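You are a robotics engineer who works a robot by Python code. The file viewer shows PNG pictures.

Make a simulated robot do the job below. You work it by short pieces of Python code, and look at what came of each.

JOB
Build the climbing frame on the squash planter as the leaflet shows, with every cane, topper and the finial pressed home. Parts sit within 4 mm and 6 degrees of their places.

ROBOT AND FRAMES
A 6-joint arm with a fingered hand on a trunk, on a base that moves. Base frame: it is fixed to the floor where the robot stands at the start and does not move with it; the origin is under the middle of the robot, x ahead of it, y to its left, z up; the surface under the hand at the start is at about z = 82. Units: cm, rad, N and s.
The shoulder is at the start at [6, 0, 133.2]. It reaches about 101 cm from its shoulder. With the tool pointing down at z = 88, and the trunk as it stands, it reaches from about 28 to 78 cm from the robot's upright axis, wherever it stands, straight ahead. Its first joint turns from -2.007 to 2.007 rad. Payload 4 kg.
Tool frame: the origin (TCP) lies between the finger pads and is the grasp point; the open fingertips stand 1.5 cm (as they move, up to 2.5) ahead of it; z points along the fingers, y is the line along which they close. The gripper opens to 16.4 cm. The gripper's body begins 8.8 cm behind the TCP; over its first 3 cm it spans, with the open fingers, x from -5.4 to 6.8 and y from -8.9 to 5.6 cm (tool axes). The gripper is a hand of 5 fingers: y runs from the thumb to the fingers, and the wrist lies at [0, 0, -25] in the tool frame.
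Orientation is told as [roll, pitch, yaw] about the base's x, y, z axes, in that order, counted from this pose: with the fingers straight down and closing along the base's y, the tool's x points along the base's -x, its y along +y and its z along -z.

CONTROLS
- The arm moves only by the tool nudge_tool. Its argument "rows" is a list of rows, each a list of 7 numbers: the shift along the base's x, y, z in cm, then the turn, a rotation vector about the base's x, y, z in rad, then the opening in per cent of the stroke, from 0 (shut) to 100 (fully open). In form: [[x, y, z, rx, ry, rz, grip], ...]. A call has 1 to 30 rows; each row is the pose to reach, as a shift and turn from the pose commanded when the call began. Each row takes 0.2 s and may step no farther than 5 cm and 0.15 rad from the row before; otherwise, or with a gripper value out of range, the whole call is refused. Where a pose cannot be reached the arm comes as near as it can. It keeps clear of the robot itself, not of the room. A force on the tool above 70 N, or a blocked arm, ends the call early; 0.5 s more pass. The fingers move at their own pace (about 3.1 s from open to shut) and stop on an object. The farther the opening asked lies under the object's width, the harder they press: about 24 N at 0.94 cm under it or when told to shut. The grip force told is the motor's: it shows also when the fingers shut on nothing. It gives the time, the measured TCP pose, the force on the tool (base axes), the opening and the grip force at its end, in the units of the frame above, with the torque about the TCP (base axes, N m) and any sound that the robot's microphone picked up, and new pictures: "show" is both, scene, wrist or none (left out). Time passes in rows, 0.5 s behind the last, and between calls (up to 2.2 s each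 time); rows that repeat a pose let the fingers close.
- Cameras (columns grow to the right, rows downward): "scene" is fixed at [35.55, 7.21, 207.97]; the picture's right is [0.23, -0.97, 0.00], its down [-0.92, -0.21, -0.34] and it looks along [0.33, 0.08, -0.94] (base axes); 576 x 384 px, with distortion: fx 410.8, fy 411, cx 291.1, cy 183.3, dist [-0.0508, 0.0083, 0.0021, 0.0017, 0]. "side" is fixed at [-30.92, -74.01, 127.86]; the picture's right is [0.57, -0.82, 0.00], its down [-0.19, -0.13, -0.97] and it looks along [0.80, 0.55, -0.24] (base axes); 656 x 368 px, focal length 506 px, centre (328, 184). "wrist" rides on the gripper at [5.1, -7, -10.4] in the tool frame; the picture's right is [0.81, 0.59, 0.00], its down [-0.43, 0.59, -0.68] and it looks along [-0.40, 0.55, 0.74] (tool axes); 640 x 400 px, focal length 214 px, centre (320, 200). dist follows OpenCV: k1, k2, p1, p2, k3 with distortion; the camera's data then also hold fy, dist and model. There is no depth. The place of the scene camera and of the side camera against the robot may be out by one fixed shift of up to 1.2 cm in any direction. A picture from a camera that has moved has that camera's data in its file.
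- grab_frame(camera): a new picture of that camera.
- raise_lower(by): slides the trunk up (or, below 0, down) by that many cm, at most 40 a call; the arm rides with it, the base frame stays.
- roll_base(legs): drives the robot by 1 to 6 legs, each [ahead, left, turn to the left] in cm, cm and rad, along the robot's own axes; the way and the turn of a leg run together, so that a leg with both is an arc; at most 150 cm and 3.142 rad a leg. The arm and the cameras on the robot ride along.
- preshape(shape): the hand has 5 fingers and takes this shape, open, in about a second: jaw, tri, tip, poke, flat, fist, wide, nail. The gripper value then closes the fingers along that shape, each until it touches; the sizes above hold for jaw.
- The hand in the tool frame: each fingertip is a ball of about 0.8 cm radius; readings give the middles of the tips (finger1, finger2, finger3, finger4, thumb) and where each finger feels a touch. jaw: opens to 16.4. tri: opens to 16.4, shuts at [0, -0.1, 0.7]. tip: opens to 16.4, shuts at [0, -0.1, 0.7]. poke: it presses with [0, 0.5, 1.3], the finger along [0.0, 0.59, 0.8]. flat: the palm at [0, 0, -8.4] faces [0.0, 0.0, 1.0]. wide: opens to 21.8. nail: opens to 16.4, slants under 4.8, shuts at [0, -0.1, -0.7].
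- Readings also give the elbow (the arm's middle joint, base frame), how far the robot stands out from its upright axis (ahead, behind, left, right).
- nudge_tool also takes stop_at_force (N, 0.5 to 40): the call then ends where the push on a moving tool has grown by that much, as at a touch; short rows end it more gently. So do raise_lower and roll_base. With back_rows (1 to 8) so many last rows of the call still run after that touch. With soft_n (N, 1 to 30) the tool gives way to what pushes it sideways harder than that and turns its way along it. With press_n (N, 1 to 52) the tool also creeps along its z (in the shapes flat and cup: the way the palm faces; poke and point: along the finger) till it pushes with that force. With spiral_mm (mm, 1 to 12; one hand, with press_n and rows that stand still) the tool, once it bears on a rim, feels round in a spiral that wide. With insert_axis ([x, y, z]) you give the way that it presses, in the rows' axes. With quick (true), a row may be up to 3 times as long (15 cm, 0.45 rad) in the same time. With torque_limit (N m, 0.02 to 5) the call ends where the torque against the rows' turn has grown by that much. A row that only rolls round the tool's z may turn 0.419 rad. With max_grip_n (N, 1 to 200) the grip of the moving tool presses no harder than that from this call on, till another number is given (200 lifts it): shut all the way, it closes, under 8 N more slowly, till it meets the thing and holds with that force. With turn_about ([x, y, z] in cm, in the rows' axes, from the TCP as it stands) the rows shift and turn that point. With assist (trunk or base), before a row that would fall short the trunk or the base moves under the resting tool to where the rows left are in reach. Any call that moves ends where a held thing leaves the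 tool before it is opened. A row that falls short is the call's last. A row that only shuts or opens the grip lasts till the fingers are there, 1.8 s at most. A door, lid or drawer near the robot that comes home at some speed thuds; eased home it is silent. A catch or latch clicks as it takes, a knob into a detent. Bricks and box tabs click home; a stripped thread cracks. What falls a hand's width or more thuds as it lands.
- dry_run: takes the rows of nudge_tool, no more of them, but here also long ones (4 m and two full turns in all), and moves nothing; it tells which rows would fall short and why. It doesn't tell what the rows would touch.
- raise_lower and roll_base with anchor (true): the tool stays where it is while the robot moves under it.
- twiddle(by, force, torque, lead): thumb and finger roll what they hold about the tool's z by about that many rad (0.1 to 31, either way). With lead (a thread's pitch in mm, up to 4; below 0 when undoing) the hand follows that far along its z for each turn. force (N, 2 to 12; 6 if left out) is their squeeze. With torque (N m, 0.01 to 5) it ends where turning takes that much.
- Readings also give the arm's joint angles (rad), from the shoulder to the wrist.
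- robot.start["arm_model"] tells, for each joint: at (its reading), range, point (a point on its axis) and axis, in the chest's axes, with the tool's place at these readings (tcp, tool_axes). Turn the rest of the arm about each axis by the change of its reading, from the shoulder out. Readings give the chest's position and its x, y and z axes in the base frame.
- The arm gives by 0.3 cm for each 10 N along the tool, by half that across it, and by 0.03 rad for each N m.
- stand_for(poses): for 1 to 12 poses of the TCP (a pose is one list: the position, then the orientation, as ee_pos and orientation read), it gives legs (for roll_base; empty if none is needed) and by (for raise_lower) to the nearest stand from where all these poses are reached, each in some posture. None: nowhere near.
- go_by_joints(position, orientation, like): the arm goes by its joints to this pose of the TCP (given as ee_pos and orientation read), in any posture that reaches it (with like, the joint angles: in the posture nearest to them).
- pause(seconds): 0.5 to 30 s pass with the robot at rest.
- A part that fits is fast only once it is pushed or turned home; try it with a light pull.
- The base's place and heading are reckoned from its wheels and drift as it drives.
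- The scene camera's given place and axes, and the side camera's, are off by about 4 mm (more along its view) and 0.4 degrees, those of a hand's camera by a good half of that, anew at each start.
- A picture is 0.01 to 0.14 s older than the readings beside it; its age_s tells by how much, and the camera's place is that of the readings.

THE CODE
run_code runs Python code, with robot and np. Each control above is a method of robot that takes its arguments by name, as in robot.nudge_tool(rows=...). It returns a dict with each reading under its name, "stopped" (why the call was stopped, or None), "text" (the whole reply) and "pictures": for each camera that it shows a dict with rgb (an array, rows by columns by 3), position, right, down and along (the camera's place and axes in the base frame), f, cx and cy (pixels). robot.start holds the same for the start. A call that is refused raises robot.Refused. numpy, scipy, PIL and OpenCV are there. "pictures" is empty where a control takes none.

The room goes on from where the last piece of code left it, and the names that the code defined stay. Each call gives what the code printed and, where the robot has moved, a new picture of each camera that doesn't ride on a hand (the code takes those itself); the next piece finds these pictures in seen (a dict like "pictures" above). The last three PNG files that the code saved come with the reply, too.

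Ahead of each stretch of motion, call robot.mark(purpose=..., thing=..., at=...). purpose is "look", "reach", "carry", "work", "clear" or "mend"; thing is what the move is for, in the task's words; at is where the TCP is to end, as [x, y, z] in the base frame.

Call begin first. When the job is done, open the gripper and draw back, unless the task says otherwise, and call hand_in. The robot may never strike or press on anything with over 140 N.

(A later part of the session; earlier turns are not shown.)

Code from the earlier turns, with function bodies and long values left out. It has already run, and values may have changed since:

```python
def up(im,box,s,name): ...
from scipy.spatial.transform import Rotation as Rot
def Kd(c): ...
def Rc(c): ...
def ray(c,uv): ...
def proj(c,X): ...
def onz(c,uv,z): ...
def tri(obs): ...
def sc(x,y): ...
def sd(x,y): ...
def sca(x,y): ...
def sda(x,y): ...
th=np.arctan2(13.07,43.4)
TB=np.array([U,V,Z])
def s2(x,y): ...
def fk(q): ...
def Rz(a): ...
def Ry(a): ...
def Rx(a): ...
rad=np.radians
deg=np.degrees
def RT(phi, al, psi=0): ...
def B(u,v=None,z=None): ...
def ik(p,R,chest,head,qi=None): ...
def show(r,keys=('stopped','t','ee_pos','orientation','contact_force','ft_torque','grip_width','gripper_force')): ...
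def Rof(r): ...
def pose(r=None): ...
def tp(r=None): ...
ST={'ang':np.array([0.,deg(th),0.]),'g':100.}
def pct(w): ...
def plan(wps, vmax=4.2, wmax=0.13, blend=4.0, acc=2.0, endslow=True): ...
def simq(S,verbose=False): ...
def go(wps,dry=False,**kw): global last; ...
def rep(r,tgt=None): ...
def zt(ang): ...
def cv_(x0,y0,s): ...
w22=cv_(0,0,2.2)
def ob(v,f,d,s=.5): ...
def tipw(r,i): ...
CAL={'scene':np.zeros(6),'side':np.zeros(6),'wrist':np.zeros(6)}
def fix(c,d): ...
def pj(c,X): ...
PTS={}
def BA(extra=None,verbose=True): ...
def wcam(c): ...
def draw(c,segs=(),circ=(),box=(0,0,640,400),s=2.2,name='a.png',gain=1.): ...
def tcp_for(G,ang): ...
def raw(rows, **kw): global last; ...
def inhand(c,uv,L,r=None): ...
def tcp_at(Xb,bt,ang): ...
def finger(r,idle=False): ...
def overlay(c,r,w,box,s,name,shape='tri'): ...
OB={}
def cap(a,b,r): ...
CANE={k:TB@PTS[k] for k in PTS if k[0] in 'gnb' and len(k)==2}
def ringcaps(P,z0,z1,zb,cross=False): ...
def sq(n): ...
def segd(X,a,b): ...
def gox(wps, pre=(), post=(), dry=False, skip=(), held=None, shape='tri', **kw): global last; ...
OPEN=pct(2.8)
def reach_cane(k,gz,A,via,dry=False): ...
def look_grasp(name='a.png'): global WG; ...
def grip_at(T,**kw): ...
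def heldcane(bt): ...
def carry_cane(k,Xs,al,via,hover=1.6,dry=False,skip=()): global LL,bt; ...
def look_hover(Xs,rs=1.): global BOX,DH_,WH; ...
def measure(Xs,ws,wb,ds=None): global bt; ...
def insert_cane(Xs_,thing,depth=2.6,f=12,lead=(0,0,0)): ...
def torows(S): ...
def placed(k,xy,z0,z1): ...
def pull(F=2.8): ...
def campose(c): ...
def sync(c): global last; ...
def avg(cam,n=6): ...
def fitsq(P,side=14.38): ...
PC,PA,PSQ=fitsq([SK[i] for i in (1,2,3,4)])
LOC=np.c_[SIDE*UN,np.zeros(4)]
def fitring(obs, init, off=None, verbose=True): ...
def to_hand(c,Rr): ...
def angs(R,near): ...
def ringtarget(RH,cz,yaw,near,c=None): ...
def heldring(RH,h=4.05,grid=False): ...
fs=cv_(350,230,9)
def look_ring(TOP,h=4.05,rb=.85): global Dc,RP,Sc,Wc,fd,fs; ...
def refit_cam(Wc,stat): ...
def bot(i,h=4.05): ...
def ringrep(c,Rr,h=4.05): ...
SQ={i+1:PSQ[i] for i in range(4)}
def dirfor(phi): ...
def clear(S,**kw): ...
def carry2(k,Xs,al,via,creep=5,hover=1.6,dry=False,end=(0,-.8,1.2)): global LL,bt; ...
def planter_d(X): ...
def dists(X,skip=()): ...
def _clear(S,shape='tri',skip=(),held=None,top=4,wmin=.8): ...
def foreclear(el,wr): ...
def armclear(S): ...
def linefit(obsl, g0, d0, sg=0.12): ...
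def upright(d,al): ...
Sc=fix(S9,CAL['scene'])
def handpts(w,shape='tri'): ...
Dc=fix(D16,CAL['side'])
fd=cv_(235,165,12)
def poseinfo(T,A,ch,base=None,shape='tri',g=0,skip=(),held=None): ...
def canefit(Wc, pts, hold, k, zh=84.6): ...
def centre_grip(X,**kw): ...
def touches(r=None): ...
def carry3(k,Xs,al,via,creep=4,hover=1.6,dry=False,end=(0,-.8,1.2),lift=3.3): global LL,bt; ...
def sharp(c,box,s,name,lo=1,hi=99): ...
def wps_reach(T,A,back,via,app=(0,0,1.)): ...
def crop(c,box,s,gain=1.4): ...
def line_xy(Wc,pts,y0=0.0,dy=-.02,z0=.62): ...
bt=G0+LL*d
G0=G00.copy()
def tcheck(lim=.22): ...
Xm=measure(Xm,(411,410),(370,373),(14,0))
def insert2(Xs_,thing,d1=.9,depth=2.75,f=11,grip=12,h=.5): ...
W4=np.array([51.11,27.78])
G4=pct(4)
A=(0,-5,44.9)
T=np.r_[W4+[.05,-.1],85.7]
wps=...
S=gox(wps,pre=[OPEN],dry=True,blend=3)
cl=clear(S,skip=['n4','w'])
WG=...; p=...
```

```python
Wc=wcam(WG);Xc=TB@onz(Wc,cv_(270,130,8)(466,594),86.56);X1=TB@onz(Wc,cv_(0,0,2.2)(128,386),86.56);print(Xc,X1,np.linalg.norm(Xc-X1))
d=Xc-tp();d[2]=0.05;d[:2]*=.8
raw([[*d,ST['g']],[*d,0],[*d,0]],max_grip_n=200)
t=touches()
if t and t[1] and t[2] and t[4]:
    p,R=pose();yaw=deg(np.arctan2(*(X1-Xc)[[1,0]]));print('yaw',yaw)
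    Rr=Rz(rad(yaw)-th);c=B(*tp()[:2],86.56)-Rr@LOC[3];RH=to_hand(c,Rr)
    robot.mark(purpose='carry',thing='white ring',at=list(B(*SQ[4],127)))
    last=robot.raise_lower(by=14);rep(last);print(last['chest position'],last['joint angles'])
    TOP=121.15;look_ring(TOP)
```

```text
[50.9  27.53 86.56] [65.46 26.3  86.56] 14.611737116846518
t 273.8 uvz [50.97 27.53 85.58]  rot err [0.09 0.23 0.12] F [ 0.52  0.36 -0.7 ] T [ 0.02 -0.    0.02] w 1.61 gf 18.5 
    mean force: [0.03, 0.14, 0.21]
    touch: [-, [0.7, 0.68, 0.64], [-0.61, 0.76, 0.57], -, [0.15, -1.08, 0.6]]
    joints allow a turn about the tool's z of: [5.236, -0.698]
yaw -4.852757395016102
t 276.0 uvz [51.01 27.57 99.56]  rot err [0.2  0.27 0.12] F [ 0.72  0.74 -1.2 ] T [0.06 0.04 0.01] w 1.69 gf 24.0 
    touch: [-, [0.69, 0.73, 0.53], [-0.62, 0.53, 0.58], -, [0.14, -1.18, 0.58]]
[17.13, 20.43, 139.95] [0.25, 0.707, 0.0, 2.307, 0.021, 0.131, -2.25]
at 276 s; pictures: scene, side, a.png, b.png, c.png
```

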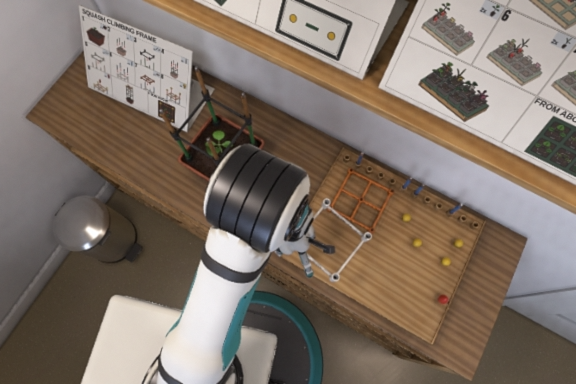

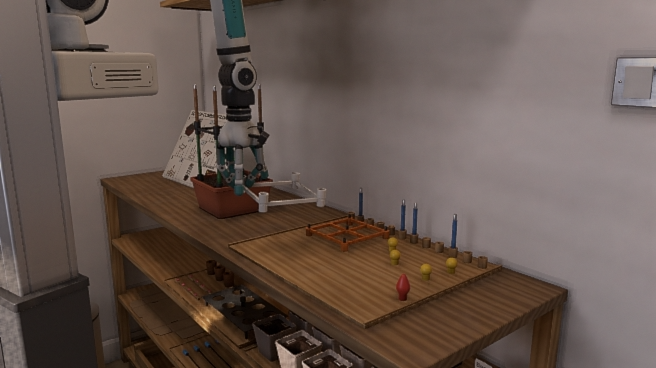

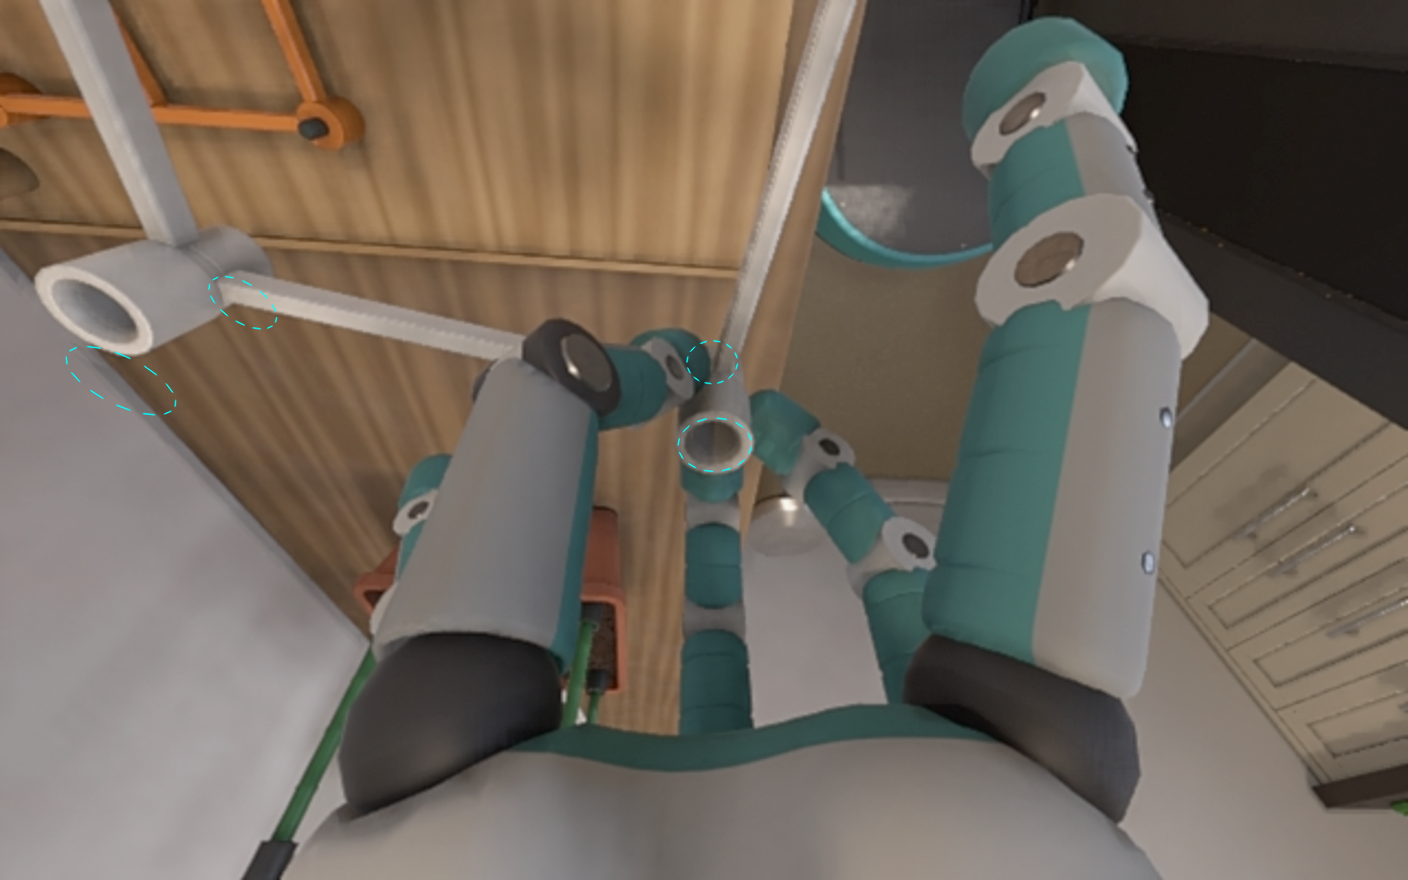

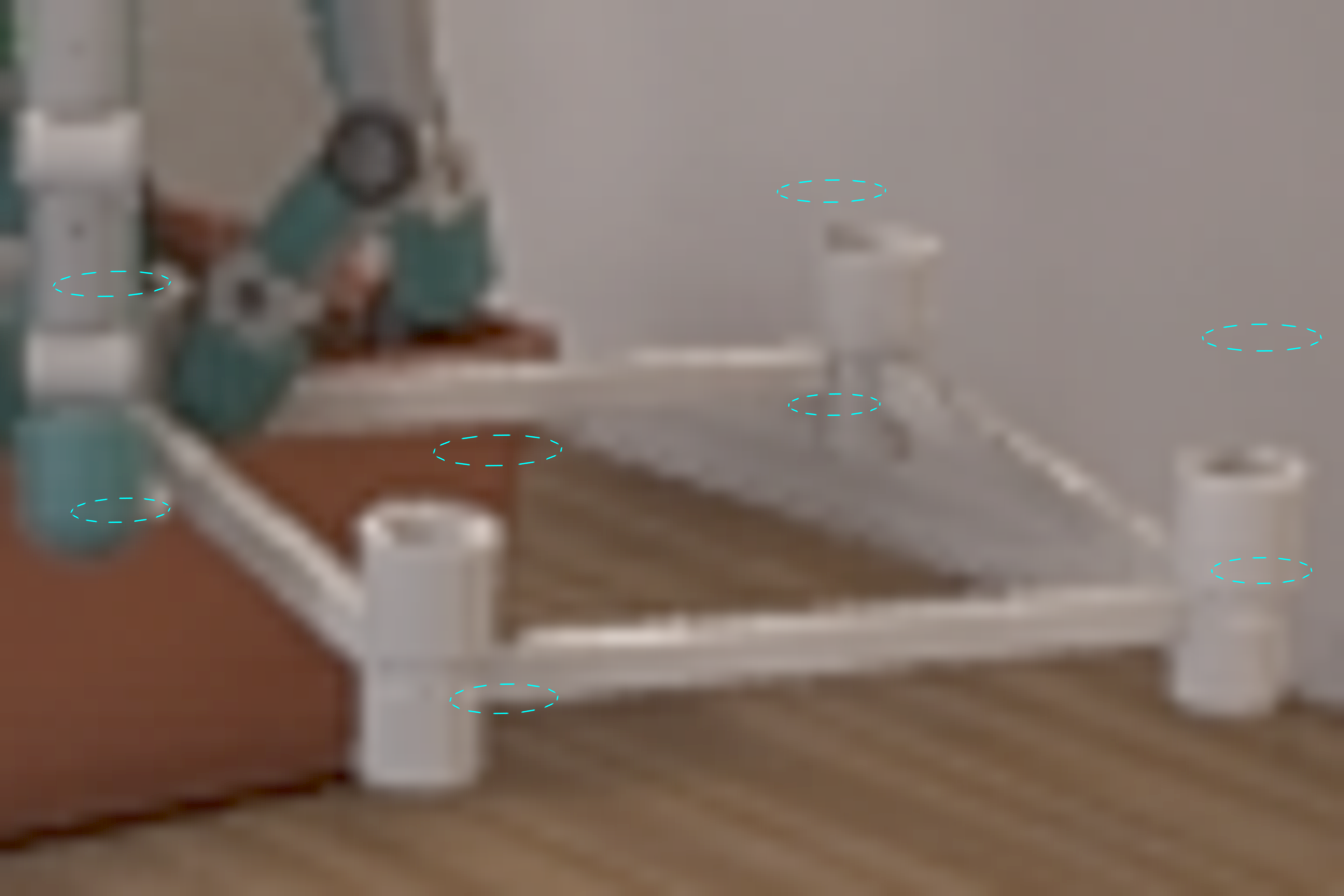

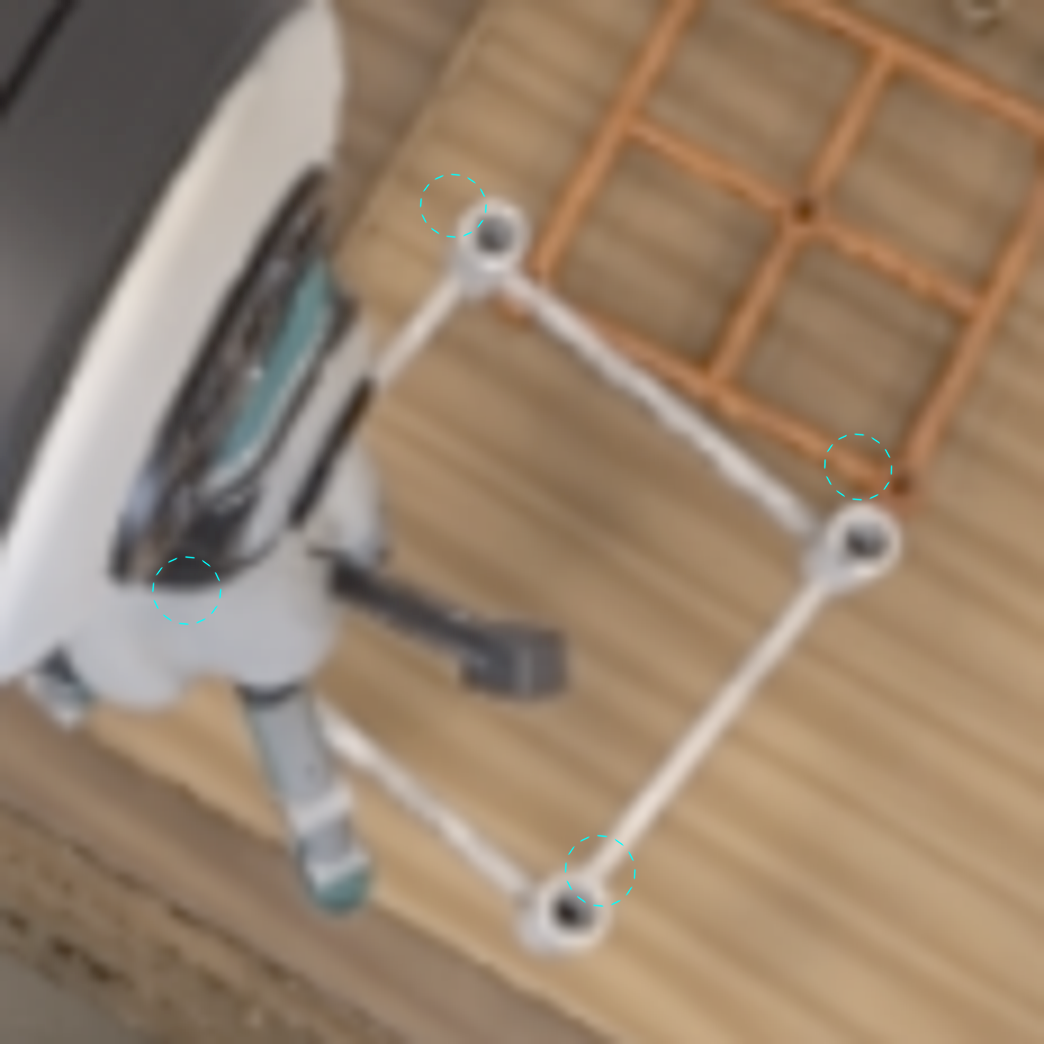

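```python
obs=[(Wc,0,w22(94,306),.7),(Wc,3,w22(715,442),.5),(Dc,0,fd(880,240),.5),(Dc,1,fd(1241,464),.5),(Dc,2,fd(430,524),.5),(Dc,bot(2),fd(421,775),.7),(Dc,bot(1),fd(1226,702),.7),
(Sc,0,fs(493,234),.6),(Sc,1,fs(865,541),.6),(Sc,2,fs(573,912),.6)]
c,Rr=fitring(obs,RP);RH=to_hand(c,Rr);print(TB@c,deg(Rot.from_matrix(TB@Rr).as_rotvec()),RH[0]+RH[1]@LOC[3])
PC2=PC+np.array([-.17,-.04])
T,A=ringtarget(RH,121.15+2.+4.05,PA,(0,-45,90),c=PC2);print(T,A)
a0=ST['ang'].copy();ST['ang']=np.array([0,A[1],a0[1]+a0[2]-A[1]]);print(ST['ang'])
p=tp()
wps=[(p+[.5,1,9],None,0),((53,38,124),(A[0]*.6,A[1],(ST['ang'][2]+A[2])/2),0),(T+[-1.5,-16,2.5],A,0),(T+[0,-2,1.6],A,0),(T,A,0,1.2)]
S=gox(wps,dry=True,held=heldring(RH),skip=['w'],blend=5,vmax=3.5,acc=1.2);print(S.round(1));print(simq(S)[1].round(2)[::2])
```

```text
res [ 0.2  0.8 -0.7 -0.2 -0.3 -0.5  0.3  0.5 -0.   0.1 -0.5 -0.6 -0.4 -0.4  1.   1.3  0.7  1.2  1.   1.1]
[56.8  19.   99.81] [  4.93   2.68 -10.32] [ 0.19 -0.29 -1.18]
[ 59.27  69.59 125.99] (np.float64(5.446767461787834), np.float64(-61.91606610204743), np.float64(109.7018342034751))
[  0.   -61.92 101.82]
rows 20 maxdq 0.1 lim [1.42 0.43 0.19 2.75 0.29 0.75] j6 [0.13 1.13] clear [('n1', (1.8, 9, 19.0)), ('n2', (1.85, 9, 19.0)), ('n3', (1.85, 9, 19.0)), ('n4', (1.85, 9, 19.0)), ('forearm-shelf', (6.24, 0, 0))]
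[[ 51.1  27.8 101.    0.  -61.9 101.8   0. ]
 [ 51.2  28.1 103.5   0.  -61.9 101.8   0. ]
 [ 51.4  28.6 106.9   0.1 -61.9 101.9   0. ]
 [ 51.6  29.8 110.2   0.4 -61.9 102.3   0. ]
 [ 51.9  31.4 113.2   1.  -61.9 103.    0. ]
 [ 52.2  33.2 116.1   1.6 -61.9 103.7   0. ]
 [ 52.5  35.  119.1   2.2 -61.9 104.5   0. ]
 [ 52.9  37.  121.9   2.9 -61.9 105.3   0. ]
 [ 53.6  39.7 124.1   3.4 -61.9 106.1   0. ]
 [ 54.5  42.7 125.4   3.9 -61.9 107.    0. ]
 [ 55.4  45.9 126.3   4.4 -61.9 107.8   0. ]
 [ 56.4  49.1 127.2   4.8 -61.9 108.6   0. ]
 [ 57.3  52.4 127.9   5.2 -61.9 109.2   0. ]
 [ 57.9  55.8 128.2   5.4 -61.9 109.6   0. ]
 [ 58.4  59.3 128.1   5.4 -61.9 109.7   0. ]
 [ 58.8  62.7 127.9   5.4 -61.9 109.7   0. ]
 [ 59.1  65.6 127.7   5.4 -61.9 109.7   0. ]
 [ 59.3  67.7 127.4   5.4 -61.9 109.7   0. ]
 [ 59.3  68.8 126.6   5.4 -61.9 109.7   0. ]
 [ 59.3  69.6 126.    5.4 -61.9 109.7   0. ]]
[[ 0.25  0.71  0.    2.31  0.02  0.13 -2.25]
 [ 0.24  0.59  0.    2.34  0.    0.21 -2.21]
 [ 0.19  0.39  0.    2.37 -0.02  0.38 -2.16]
 [ 0.08  0.23  0.    2.35 -0.05  0.55 -2.05]
 [-0.02  0.13  0.    2.29 -0.07  0.72 -1.95]
 [-0.15  0.14  0.    2.16 -0.09  0.84 -1.85]
 [-0.27  0.23  0.    1.99 -0.1   0.93 -1.76]
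 [-0.37  0.34  0.    1.8  -0.11  1.01 -1.68]
 [-0.45  0.48  0.    1.62 -0.1   1.08 -1.61]
 [-0.51  0.59  0.    1.46 -0.1   1.13 -1.56]
 [-0.53  0.64  0.    1.41 -0.1   1.13 -1.54]]
at 276 s; pictures: none, as the robot has not moved
```

```python
robot.mark(purpose='carry',thing='white ring',at=list(B(T)))
gox(wps,held=heldring(RH),skip=['w'],blend=5,vmax=3.5,acc=1.2)
PSQ0=PSQ.copy();PSQ=PSQ0+np.array([-.17,-.04]);PC=PC2.copy()
look_ring(TOP)
```

```text
rows 20 maxdq 0.1 lim [1.42 0.43 0.19 2.75 0.29 0.75] j6 [0.13 1.13] clear [('n1', (1.8, 9, 19.0)), ('n2', (1.85, 9, 19.0)), ('n3', (1.85, 9, 19.0)), ('n4', (1.85, 9, 19.0)), ('forearm-shelf', (6.24, 0, 0))]
t 281.2 uvz [ 59.16  69.53 126.08] err [-0.11 -0.05  0.09] rot err [ 0.08  0.04 -0.06] F [-0.57 -0.17 -0.7 ] T [ 0.03  0.04 -0.03] w 1.71 gf 24.2 
    touch: [-, [0.71, 0.69, 0.57], [-0.45, 0.65, 0.54], -, [0.02, -1.17, 0.77]]
    joints allow a turn about the tool's z of: [4.538, -1.396]
at 281 s; pictures: scene, side, a.png, b.png, c.png
```

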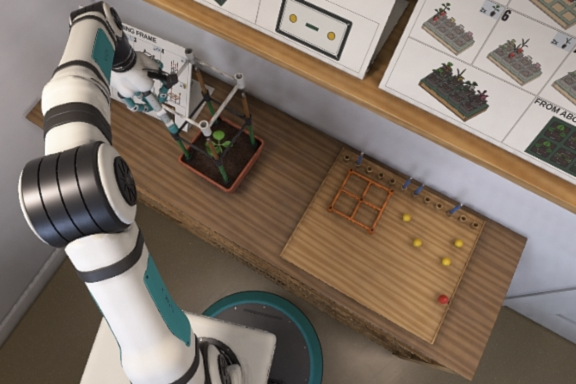

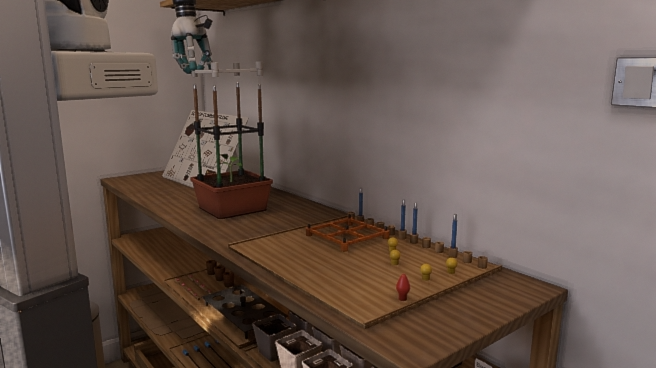

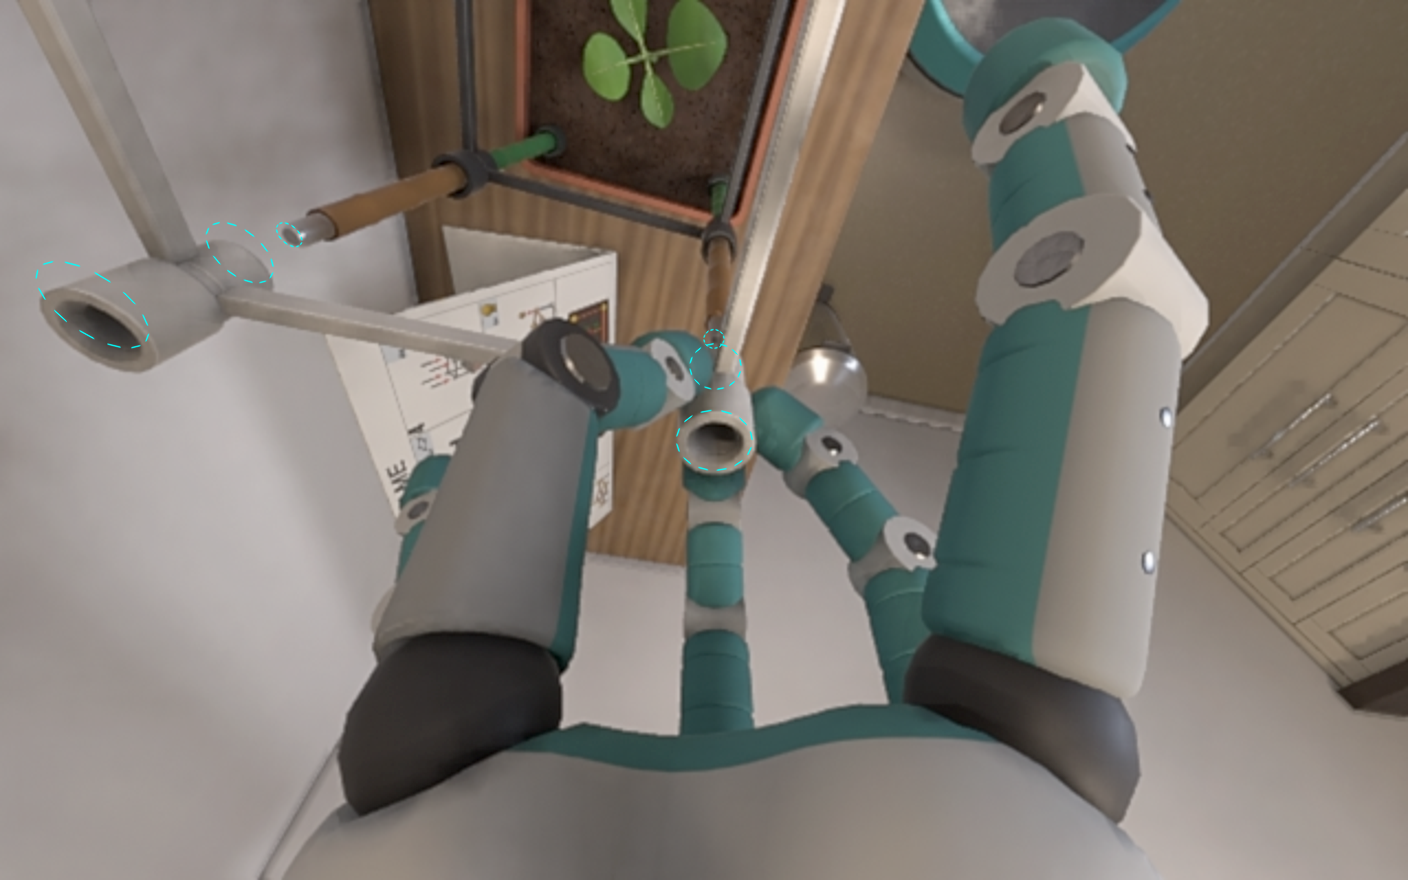

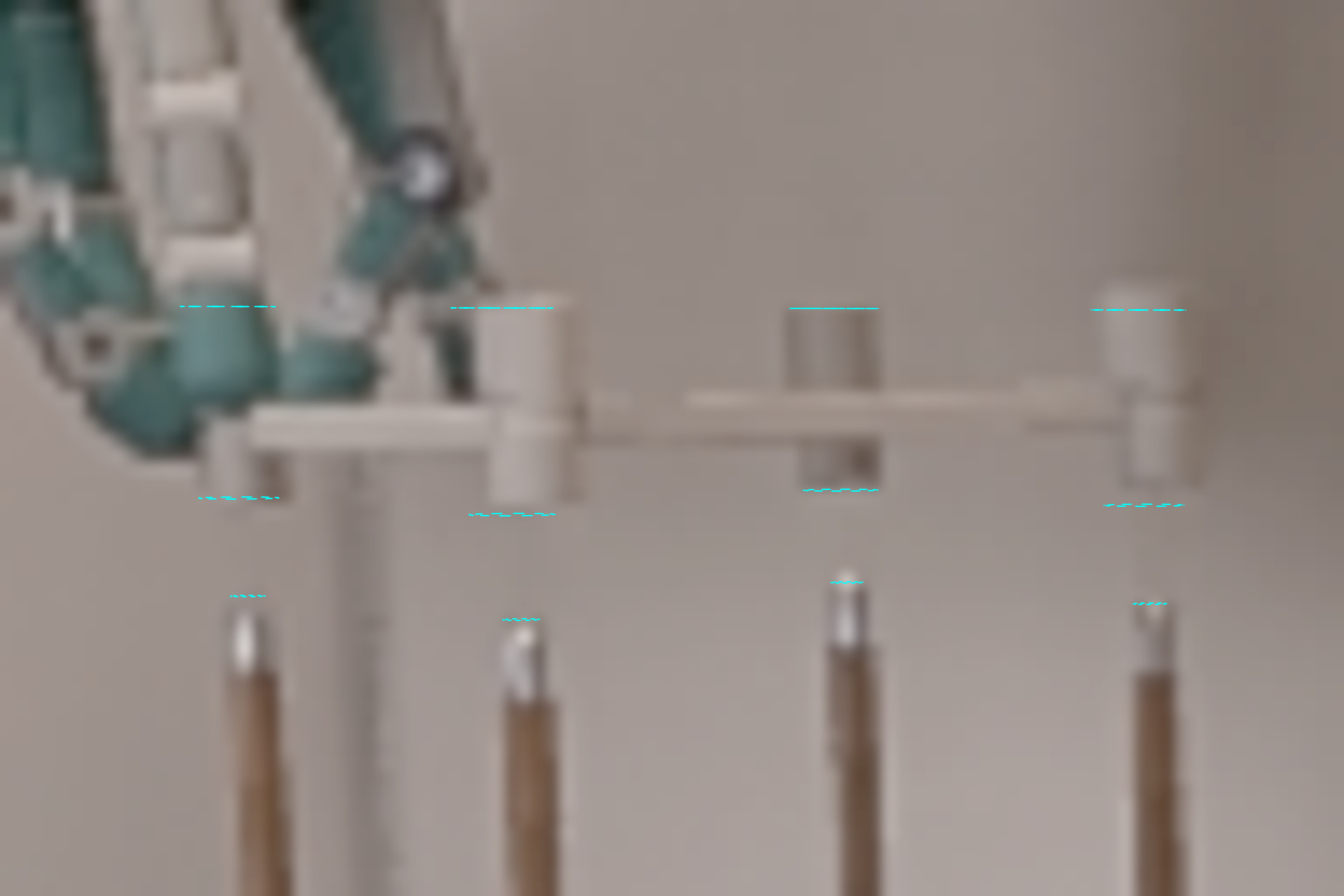

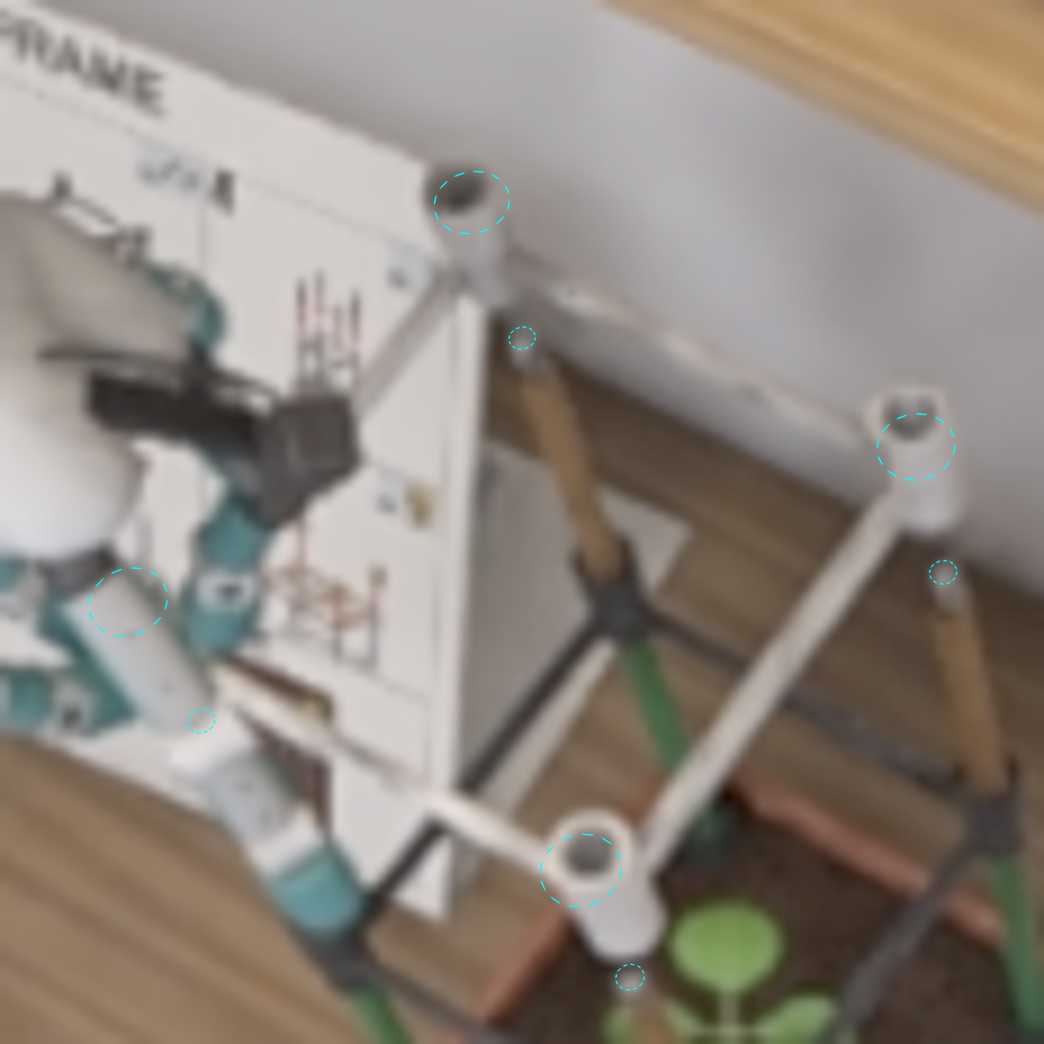

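```python
sd=lambda x,y:fd(x-2,y-7);sc=lambda x,y:fs(x-1,y-4)
obs=[(Wc,0,w22(99,324),.7),(Wc,3,w22(716,441),.5),(Dc,0,sd(833,306),.4),(Dc,bot(0),sd(842,488),.4),(Dc,1,sd(1150,287),.4),(Dc,bot(1),sd(1163,488),.4),(Dc,2,sd(526,296),.4),(Dc,bot(2),sd(535,503),.4),(Dc,bot(3),sd(247,502),.5),
(Sc,0,sc(464,193),.6),(Sc,1,sc(907,418),.5),(Sc,2,sc(590,853),.5)]
c,Rr=fitring(obs,RP);RH=to_hand(c,Rr);ringrep(c,Rr)
T1,A1=ringtarget(RH,121.15+.5+4.05,PA,ST['ang'],c=PC);print(T1,np.array(A1),ST['ang'],tp())
```

```text
res [-0.5  0.5 -0.5 -0.5 -1.   0.6 -0.7  0.6 -0.3  0.7 -1.  -0.3 -0.4 -0.5  0.4 -0.6 -0.3  0.3 -0.7  0.9  1.   0.6  0.1  0.3]
centre [ 66.3   61.98 127.56] rot [-1.56 -0.34 -0.91]
  corner 1 [-0.05  0.24  2.21]
  corner 2 [0.37 0.23 2.6 ]
  corner 3 [ 0.36 -0.19  2.51]
  corner 4 [-0.06 -0.18  2.12]
[ 59.3   69.69 124.48] [  3.85 -57.48 103.51] [  5.45 -61.92 109.7 ] [ 59.21  69.58 126.09]
at 281 s; pictures: none, as the robot has not moved
```

```python
T2,A2=ringtarget(RH,121.15-1.45-.35+4.05,PA,A1,c=PC)
robot.mark(purpose='carry',thing='white ring',at=list(B(T2+[0,0,.35])))
r=go([(T1,A1,0,.5),(T2,A2,0,.45)],blend=.3,stop_at_force=4);ST['ang']=np.array(A1)
look_ring(TOP);ringrep(*RP)
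```

```text
t 283.8 uvz [ 59.37  69.71 122.5 ] err [0.07 0.02 0.32] rot err [ 1.56  0.11 -1.76] F [-1.82 -0.55  0.3 ] T [0.07 0.06 0.03] w 1.71 gf 23.9 STOP:stopped in row 9: the force on the tool changed by as much as was asked; the commanded pose now lies on the row's line, as far along as the tool got
    touch: [-, [0.76, 0.67, 0.62], [-0.6, 0.58, 0.65], -, [0.16, -1.12, 0.54]]
    joints allow a turn about the tool's z of: [4.538, -1.396]
    stopped in row 9: the force on the tool changed by as much as was asked; the commanded pose now lies on the row's line, as far along as the tool got
centre [ 66.19  61.79 123.79] rot [-0.17  0.1  -2.63]
  corner 1 [ 0.02 -0.07 -1.45]
  corner 2 [ 0.01 -0.07 -1.4 ]
  corner 3 [ 0.01 -0.06 -1.38]
  corner 4 [ 0.02 -0.06 -1.42]
at 284 s; pictures: scene, side, a.png, b.png, c.png
```

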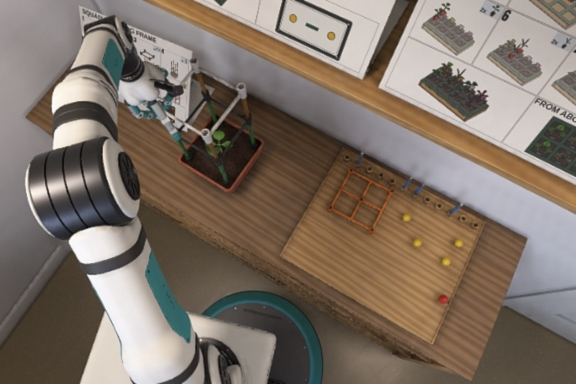

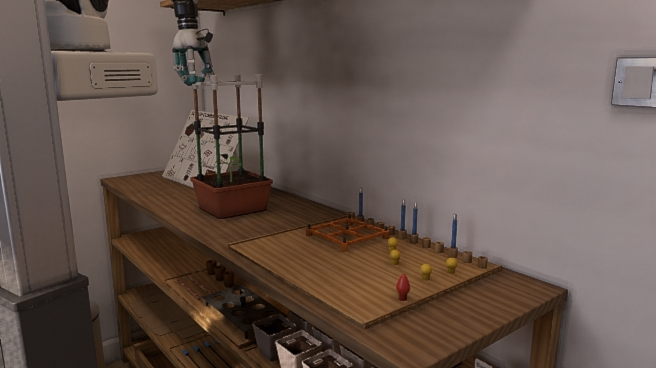

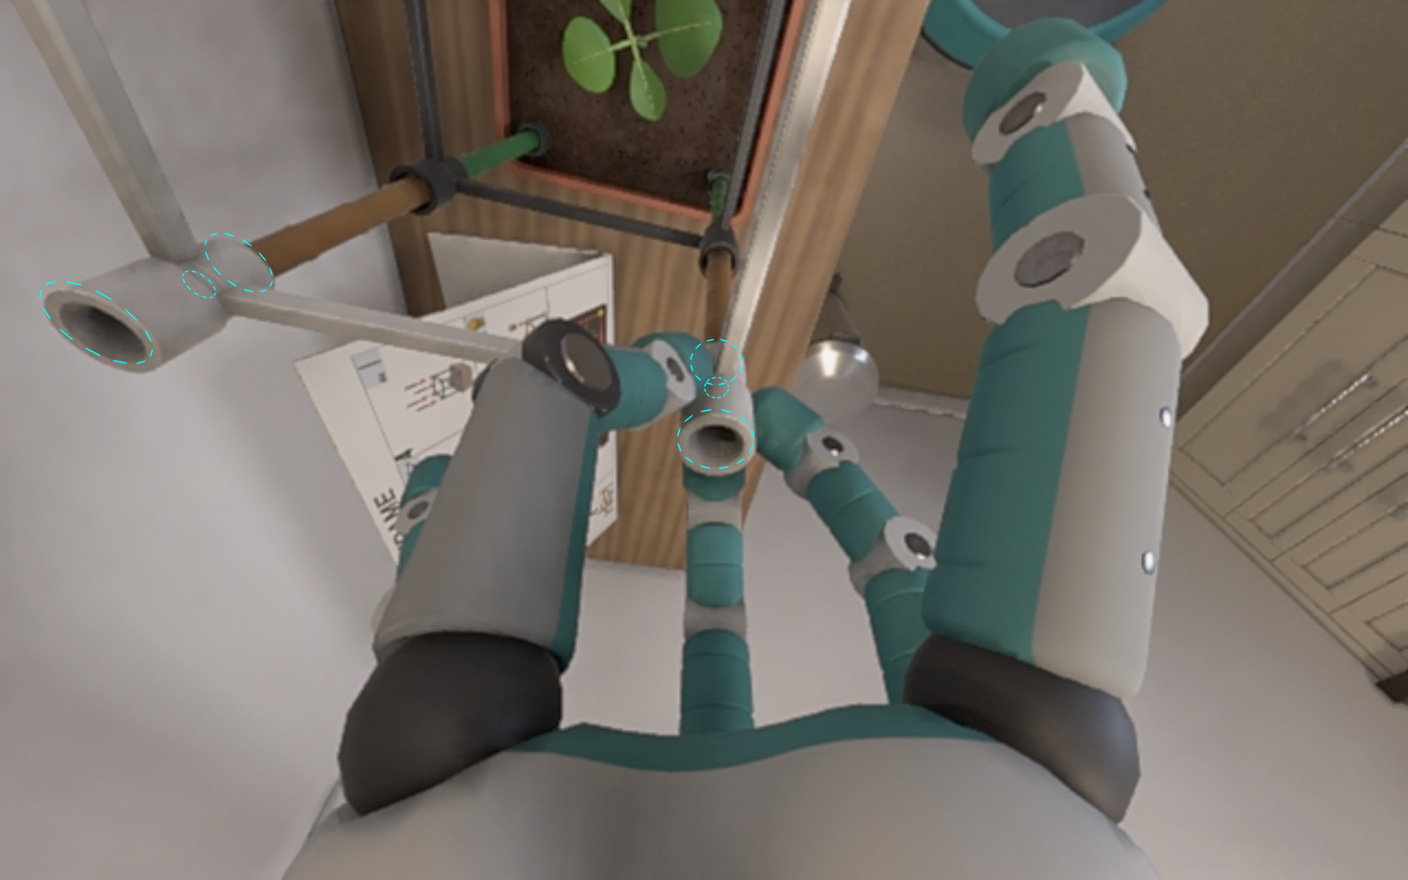

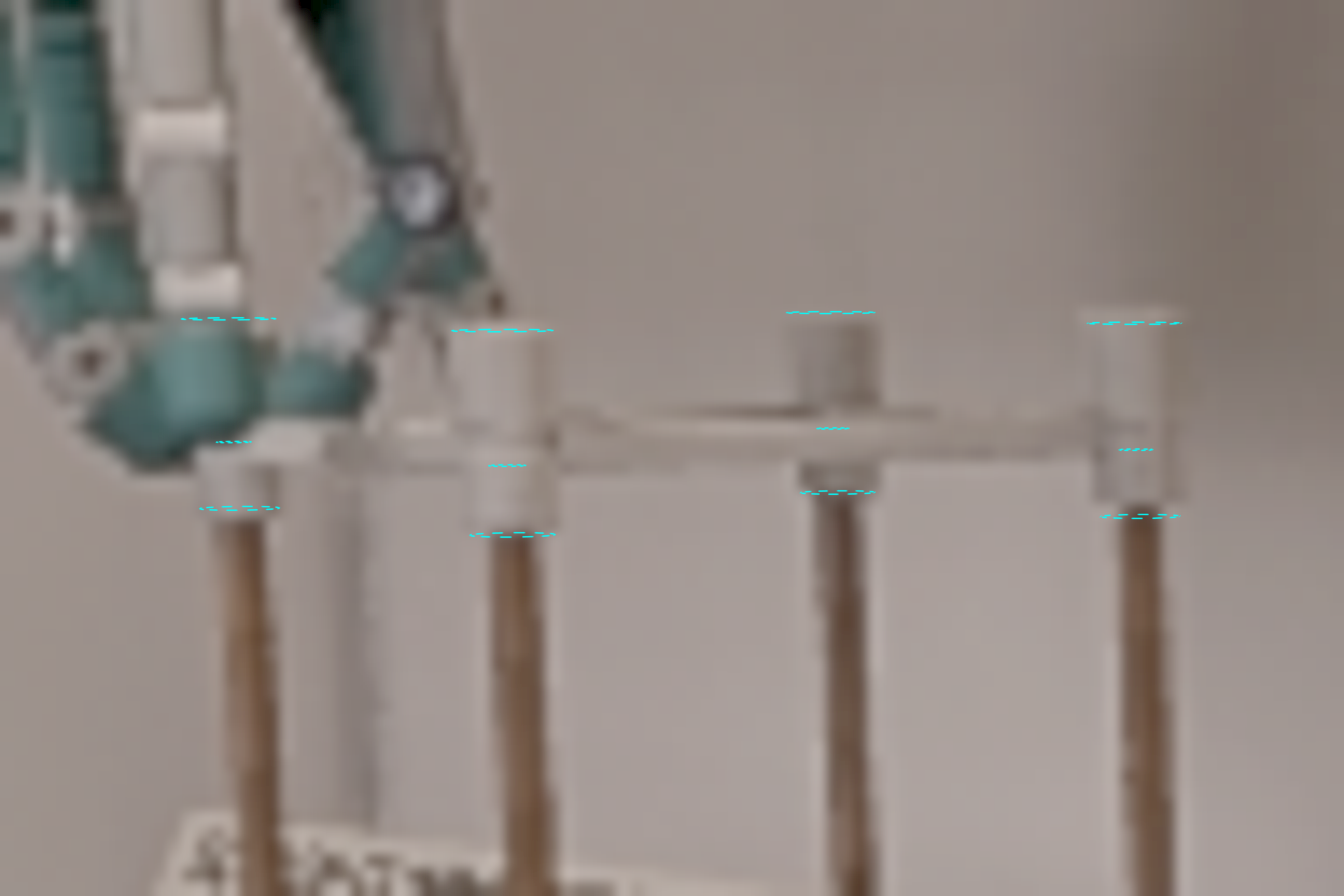

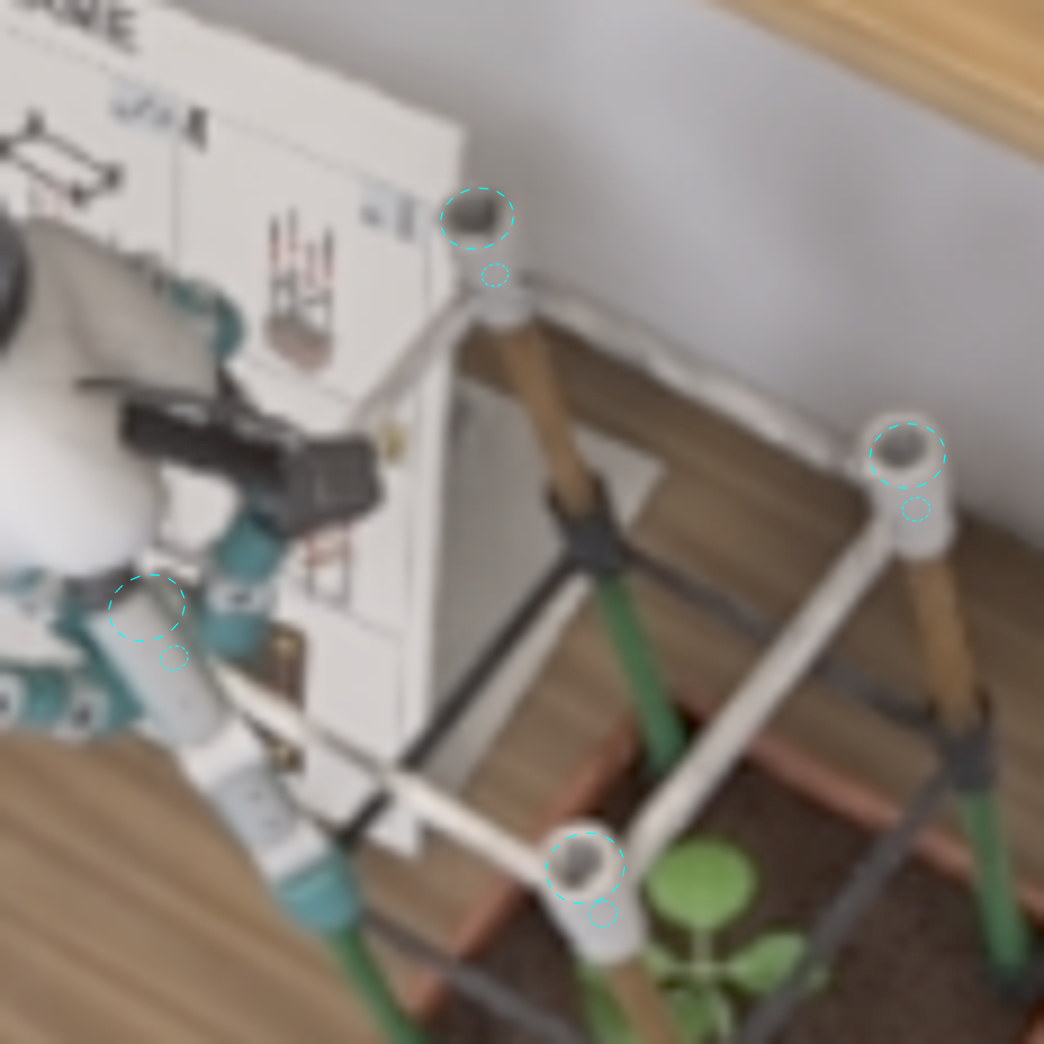

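```python
OB['w']=ringcaps(PSQ,119.7,123.75,121.4)
for kk in('b1','b2','b3','b4'): print(kk,OB[kk])
CANE['b1'][:2]=[86.72,23.3];CANE['b2'][:2]=[86.68,6.9];CANE['b3'][:2]=[86.66,2.82];CANE['b4'][:2]=[86.62,-9.53]
for kk in('b1','b2','b3','b4'):
    for A in((43,-47,0),(40,-47,0),(40,-35,0),(40,-60,0),(34,-47,0)):
        o=poseinfo(tcp_for([*CANE[kk][:2],90.7],A),A,140,g=OPEN,skip=[kk]);print(kk,A,'j6',o[0][5],o[3],o[4])
for s in(0,1):
    for ph in(30,33,36,39):
      for al in (0,):
        A=(ph,al,0);o=poseinfo(tcp_for([*PSQ[s],133.3],A),A,140);print('s',s+1,A,'j6',o[0][5],o[3],o[4])
```

```text
b1 [(array([86.67, 23.32, 82.5 ]), array([86.67, 23.32, 92.74]), 0.5), (array([86.67, 23.32, 82.5 ]), array([86.67, 23.32, 84.  ]), 1.0)]
b2 [(array([86.57,  7.01, 82.5 ]), array([86.57,  7.01, 92.74]), 0.5), (array([86.57,  7.01, 82.5 ]), array([86.57,  7.01, 84.  ]), 1.0)]
b3 [(array([86.52,  2.97, 82.5 ]), array([86.52,  2.97, 92.74]), 0.5), (array([86.52,  2.97, 82.5 ]), array([86.52,  2.97, 84.  ]), 1.0)]
b4 [(array([86.45, -9.34, 82.5 ]), array([86.45, -9.34, 92.74]), 0.5), (array([86.45, -9.34, 82.5 ]), array([86.45, -9.34, 84.  ]), 1.0)]
b1 (43, -47, 0) j6 0.61 11.56 [('board', (0.96, 1, 0.0)), ('wall', (2.04, 3, 0.0)), ('o', (2.14, 1, 0.0))]
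b1 (40, -47, 0) j6 0.57 11.32 [('board', (1.46, 1, 0.0)), ('wall', (1.84, 3, 0.0)), ('o', (2.43, 1, 0.0))]
b1 (40, -35, 0) j6 0.44 10.87 [('o', (0.46, 1, 0.0)), ('wall', (0.89, 4, 0.0)), ('board', (1.46, 1, 0.0))]
b1 (40, -60, 0) j6 0.74 10.03 [('wall', (1.13, 3, 0.0)), ('board', (1.46, 1, 0.0)), ('o', (4.36, 1, 0.0))]
b1 (34, -47, 0) j6 0.51 10.88 [('wall', (1.43, 3, 0.0)), ('board', (2.5, 1, 0.0)), ('o', (3.11, 1, 0.0))]
b2 (43, -47, 0) j6 0.47 11.26 [('o', (0.11, 1, 0.0)), ('board', (0.96, 1, 0.0)), ('b3', (1.51, 5, 0.0))]
b2 (40, -47, 0) j6 0.42 11.17 [('o', (0.18, 1, 0.0)), ('board', (1.46, 1, 0.0)), ('b3', (1.51, 5, 0.0))]
b2 (40, -35, 0) j6 0.31 11.22 [('o', (-0.58, 1, 0.0)), ('wall', (0.93, 4, 0.0)), ('b3', (1.07, 5, 0.0))]
b2 (40, -60, 0) j6 0.58 10.07 [('wall', (1.17, 3, 0.0)), ('o', (1.4, 1, 0.0)), ('board', (1.46, 1, 0.0))]
b2 (34, -47, 0) j6 0.37 11.04 [('o', (0.64, 1, 0.0)), ('wall', (1.47, 3, 0.0)), ('b3', (1.5, 5, 0.0))]
b3 (43, -47, 0) j6 0.43 11.71 [('b2', (-1.06, 2, 0.0)), ('board', (0.96, 1, 0.0)), ('o', (1.32, 1, 0.0))]
b3 (40, -47, 0) j6 0.39 11.64 [('b2', (-1.06, 2, 0.0)), ('o', (1.21, 1, 0.0)), ('board', (1.46, 1, 0.0))]
b3 (40, -35, 0) j6 0.27 11.79 [('b2', (-0.8, 2, 0.0)), ('wall', (0.95, 4, 0.0)), ('board', (1.46, 1, 0.0))]
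b3 (40, -60, 0) j6 0.55 10.09 [('o', (-0.54, 1, 0.0)), ('b2', (-0.18, 2, 0.0)), ('wall', (1.19, 3, 0.0))]
b3 (34, -47, 0) j6 0.34 11.58 [('b2', (-1.03, 2, 0.0)), ('o', (1.31, 1, 0.0)), ('wall', (1.49, 3, 0.0))]
b4 (43, -47, 0) j6 0.3 13.83 [('board', (0.96, 1, 0.0)), ('wall', (2.14, 3, 0.0)), ('y2', (3.31, 1, 0.0))]
b4 (40, -47, 0) j6 0.28 13.14 [('board', (1.46, 1, 0.0)), ('wall', (1.94, 3, 0.0)), ('y2', (3.08, 1, 0.0))]
b4 (40, -35, 0) j6 0.12 14.77 [('wall', (0.99, 4, 0.0)), ('board', (1.46, 1, 0.0)), ('y2', (3.11, 1, 0.0))]
b4 (40, -60, 0) j6 0.47 10.13 [('wall', (1.23, 3, 0.0)), ('board', (1.46, 1, 0.0)), ('y1', (3.03, 1, 0.0))]
b4 (34, -47, 0) j6 0.3 11.68 [('wall', (1.53, 3, 0.0)), ('board', (2.5, 1, 0.0)), ('y2', (2.75, 1, 0.0))]
s 1 (30, 0, 0) j6 0.84 3.57 [('shelf', (-0.2, 6, 0.0)), ('w', (6.44, 1, 0.0)), ('n3', (8.83, 1, 0.0))]
s 1 (33, 0, 0) j6 0.8 4.72 [('shelf', (0.04, 6, 0.0)), ('w', (6.16, 1, 0.0)), ('n3', (8.48, 1, 0.0))]
s 1 (36, 0, 0) j6 0.76 5.82 [('shelf', (0.38, 6, 0.0)), ('w', (5.94, 1, 0.0)), ('n3', (8.17, 1, 0.0))]
s 1 (39, 0, 0) j6 0.73 6.89 [('shelf', (1.05, 6, 0.0)), ('w', (5.78, 1, 0.0)), ('n3', (7.91, 1, 0.0))]
s 2 (30, 0, 0) j6 0.65 4.22 [('shelf', (-0.2, 6, 0.0)), ('w', (6.44, 1, 0.0)), ('n4', (8.84, 1, 0.0))]
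s 2 (33, 0, 0) j6 0.6 5.37 [('shelf', (0.11, 6, 0.0)), ('w', (6.16, 1, 0.0)), ('n4', (8.48, 1, 0.0))]
s 2 (36, 0, 0) j6 0.56 6.47 [('shelf', (0.8, 6, 0.0)), ('w', (5.94, 1, 0.0)), ('n4', (8.17, 1, 0.0))]
s 2 (39, 0, 0) j6 0.52 7.54 [('shelf', (1.22, 6, 0.0)), ('w', (5.78, 1, 0.0)), ('n4', (7.91, 1, 0.0))]
at 284 s; pictures: none, as the robot has not moved
```

```python
A=(43,-47,0);k='b1';T=tcp_for([*CANE[k][:2],90.65],A);p=tp();a0=ST['ang']
mix=lambda a,b,s:tuple(np.array(a)*(1-s)+np.array(b)*s)
wps=[(p+[-.2,0,5.5],None,G4,2.5),((60,50,130),mix(a0,A,.25),OPEN),((66,34,119),mix(a0,A,.65),OPEN),((78,29,102),A,OPEN),(T-4.5*zt(A)+[0,0,1.2],A,OPEN),(T,A,OPEN,1.5)]
S=gox(wps,pre=[G4],dry=True,blend=4);print(clear(S[3:],skip=['b1'],top=6));print(S.round(1));print(simq(S)[1].round(2)[::2])
```

```text
rows 24 maxdq 0.25 lim [1.43 0.6  0.51 1.34 0.3  1.48] j6 [0.61 1.12] clear [('b1', (0.47, 3, 20.7)), ('w', (0.78, 5, 0.0)), ('board', (0.91, 1, 22.0)), ('wall', (2.04, 3, 22.0)), ('forearm-shelf', (6.04, 0, 0))]
[('board', (0.91, 1, 19.0)), ('wall', (2.04, 3, 19.0)), ('o', (2.14, 1, 19.0)), ('w', (3.62, 2, 1.7)), ('shelf', (6.02, 6, 0.0)), ('n4', (6.48, 2, 1.7)), ('forearm-shelf', (6.77, 0, 0))]
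[[ 59.3  69.6 124.3   3.9 -57.5 103.5  24.4]
 [ 59.2  69.4 126.9   4.  -57.4 103.2  24.3]
 [ 59.3  66.2 128.4   5.6 -57.   99.   23.1]
 [ 59.5  62.  128.8   7.7 -56.5  93.5  21.5]
 [ 59.7  57.8 129.2   9.7 -55.9  87.9  20. ]
 [ 59.8  53.7 129.6  11.8 -55.3  82.4  18.4]
 [ 60.4  49.6 129.2  14.4 -54.7  75.6  17.3]
 [ 61.4  46.3 127.4  17.3 -53.9  68.   17.1]
 [ 62.5  43.4 125.4  20.1 -53.1  60.4  17.1]
 [ 63.6  40.4 123.4  23.  -52.4  52.9  17.1]
 [ 64.7  37.5 121.4  25.9 -51.6  45.3  17.1]
 [ 66.   34.9 119.2  28.7 -50.8  37.7  17.1]
 [ 68.   33.2 116.2  31.6 -50.1  30.2  17.1]
 [ 70.3  32.2 112.9  34.3 -49.3  23.1  17.1]
 [ 72.7  31.2 109.5  36.9 -48.6  16.   17.1]
 [ 75.   30.2 106.2  39.6 -47.9   8.9  17.1]
 [ 77.5  29.2 102.9  42.  -47.3   2.7  17.1]
 [ 80.1  28.   99.9  43.  -47.    0.1  17.1]
 [ 82.8  26.6  97.1  43.  -47.    0.   17.1]
 [ 84.6  25.5  94.9  43.  -47.    0.   17.1]
 [ 85.4  24.8  93.4  43.  -47.    0.   17.1]
 [ 85.9  24.1  92.2  43.  -47.    0.   17.1]
 [ 86.4  23.6  91.2  43.  -47.    0.   17.1]]
[[-0.52  0.67  0.    1.45 -0.08  1.04 -1.52]
 [-0.52  0.61  0.    1.43 -0.07  1.12 -1.53]
 [-0.45  0.46  0.    1.61 -0.15  1.09 -1.4 ]
 [-0.36  0.33  0.    1.8  -0.24  1.04 -1.26]
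 [-0.27  0.29  0.    1.93 -0.38  0.93 -1.03]
 [-0.19  0.34  0.    2.01 -0.56  0.8  -0.7 ]
 [-0.1   0.42  0.    2.06 -0.82  0.68 -0.29]
 [-0.05  0.63  0.    1.98 -1.12  0.62  0.21]
 [-0.02  0.86  0.    1.82 -1.39  0.63  0.67]
 [ 0.03  1.09  0.    1.6  -1.52  0.65  0.88]
 [ 0.09  1.28  0.    1.36 -1.49  0.62  0.78]
 [ 0.12  1.37  0.    1.25 -1.49  0.61  0.74]]
at 284 s; pictures: none, as the robot has not moved
```

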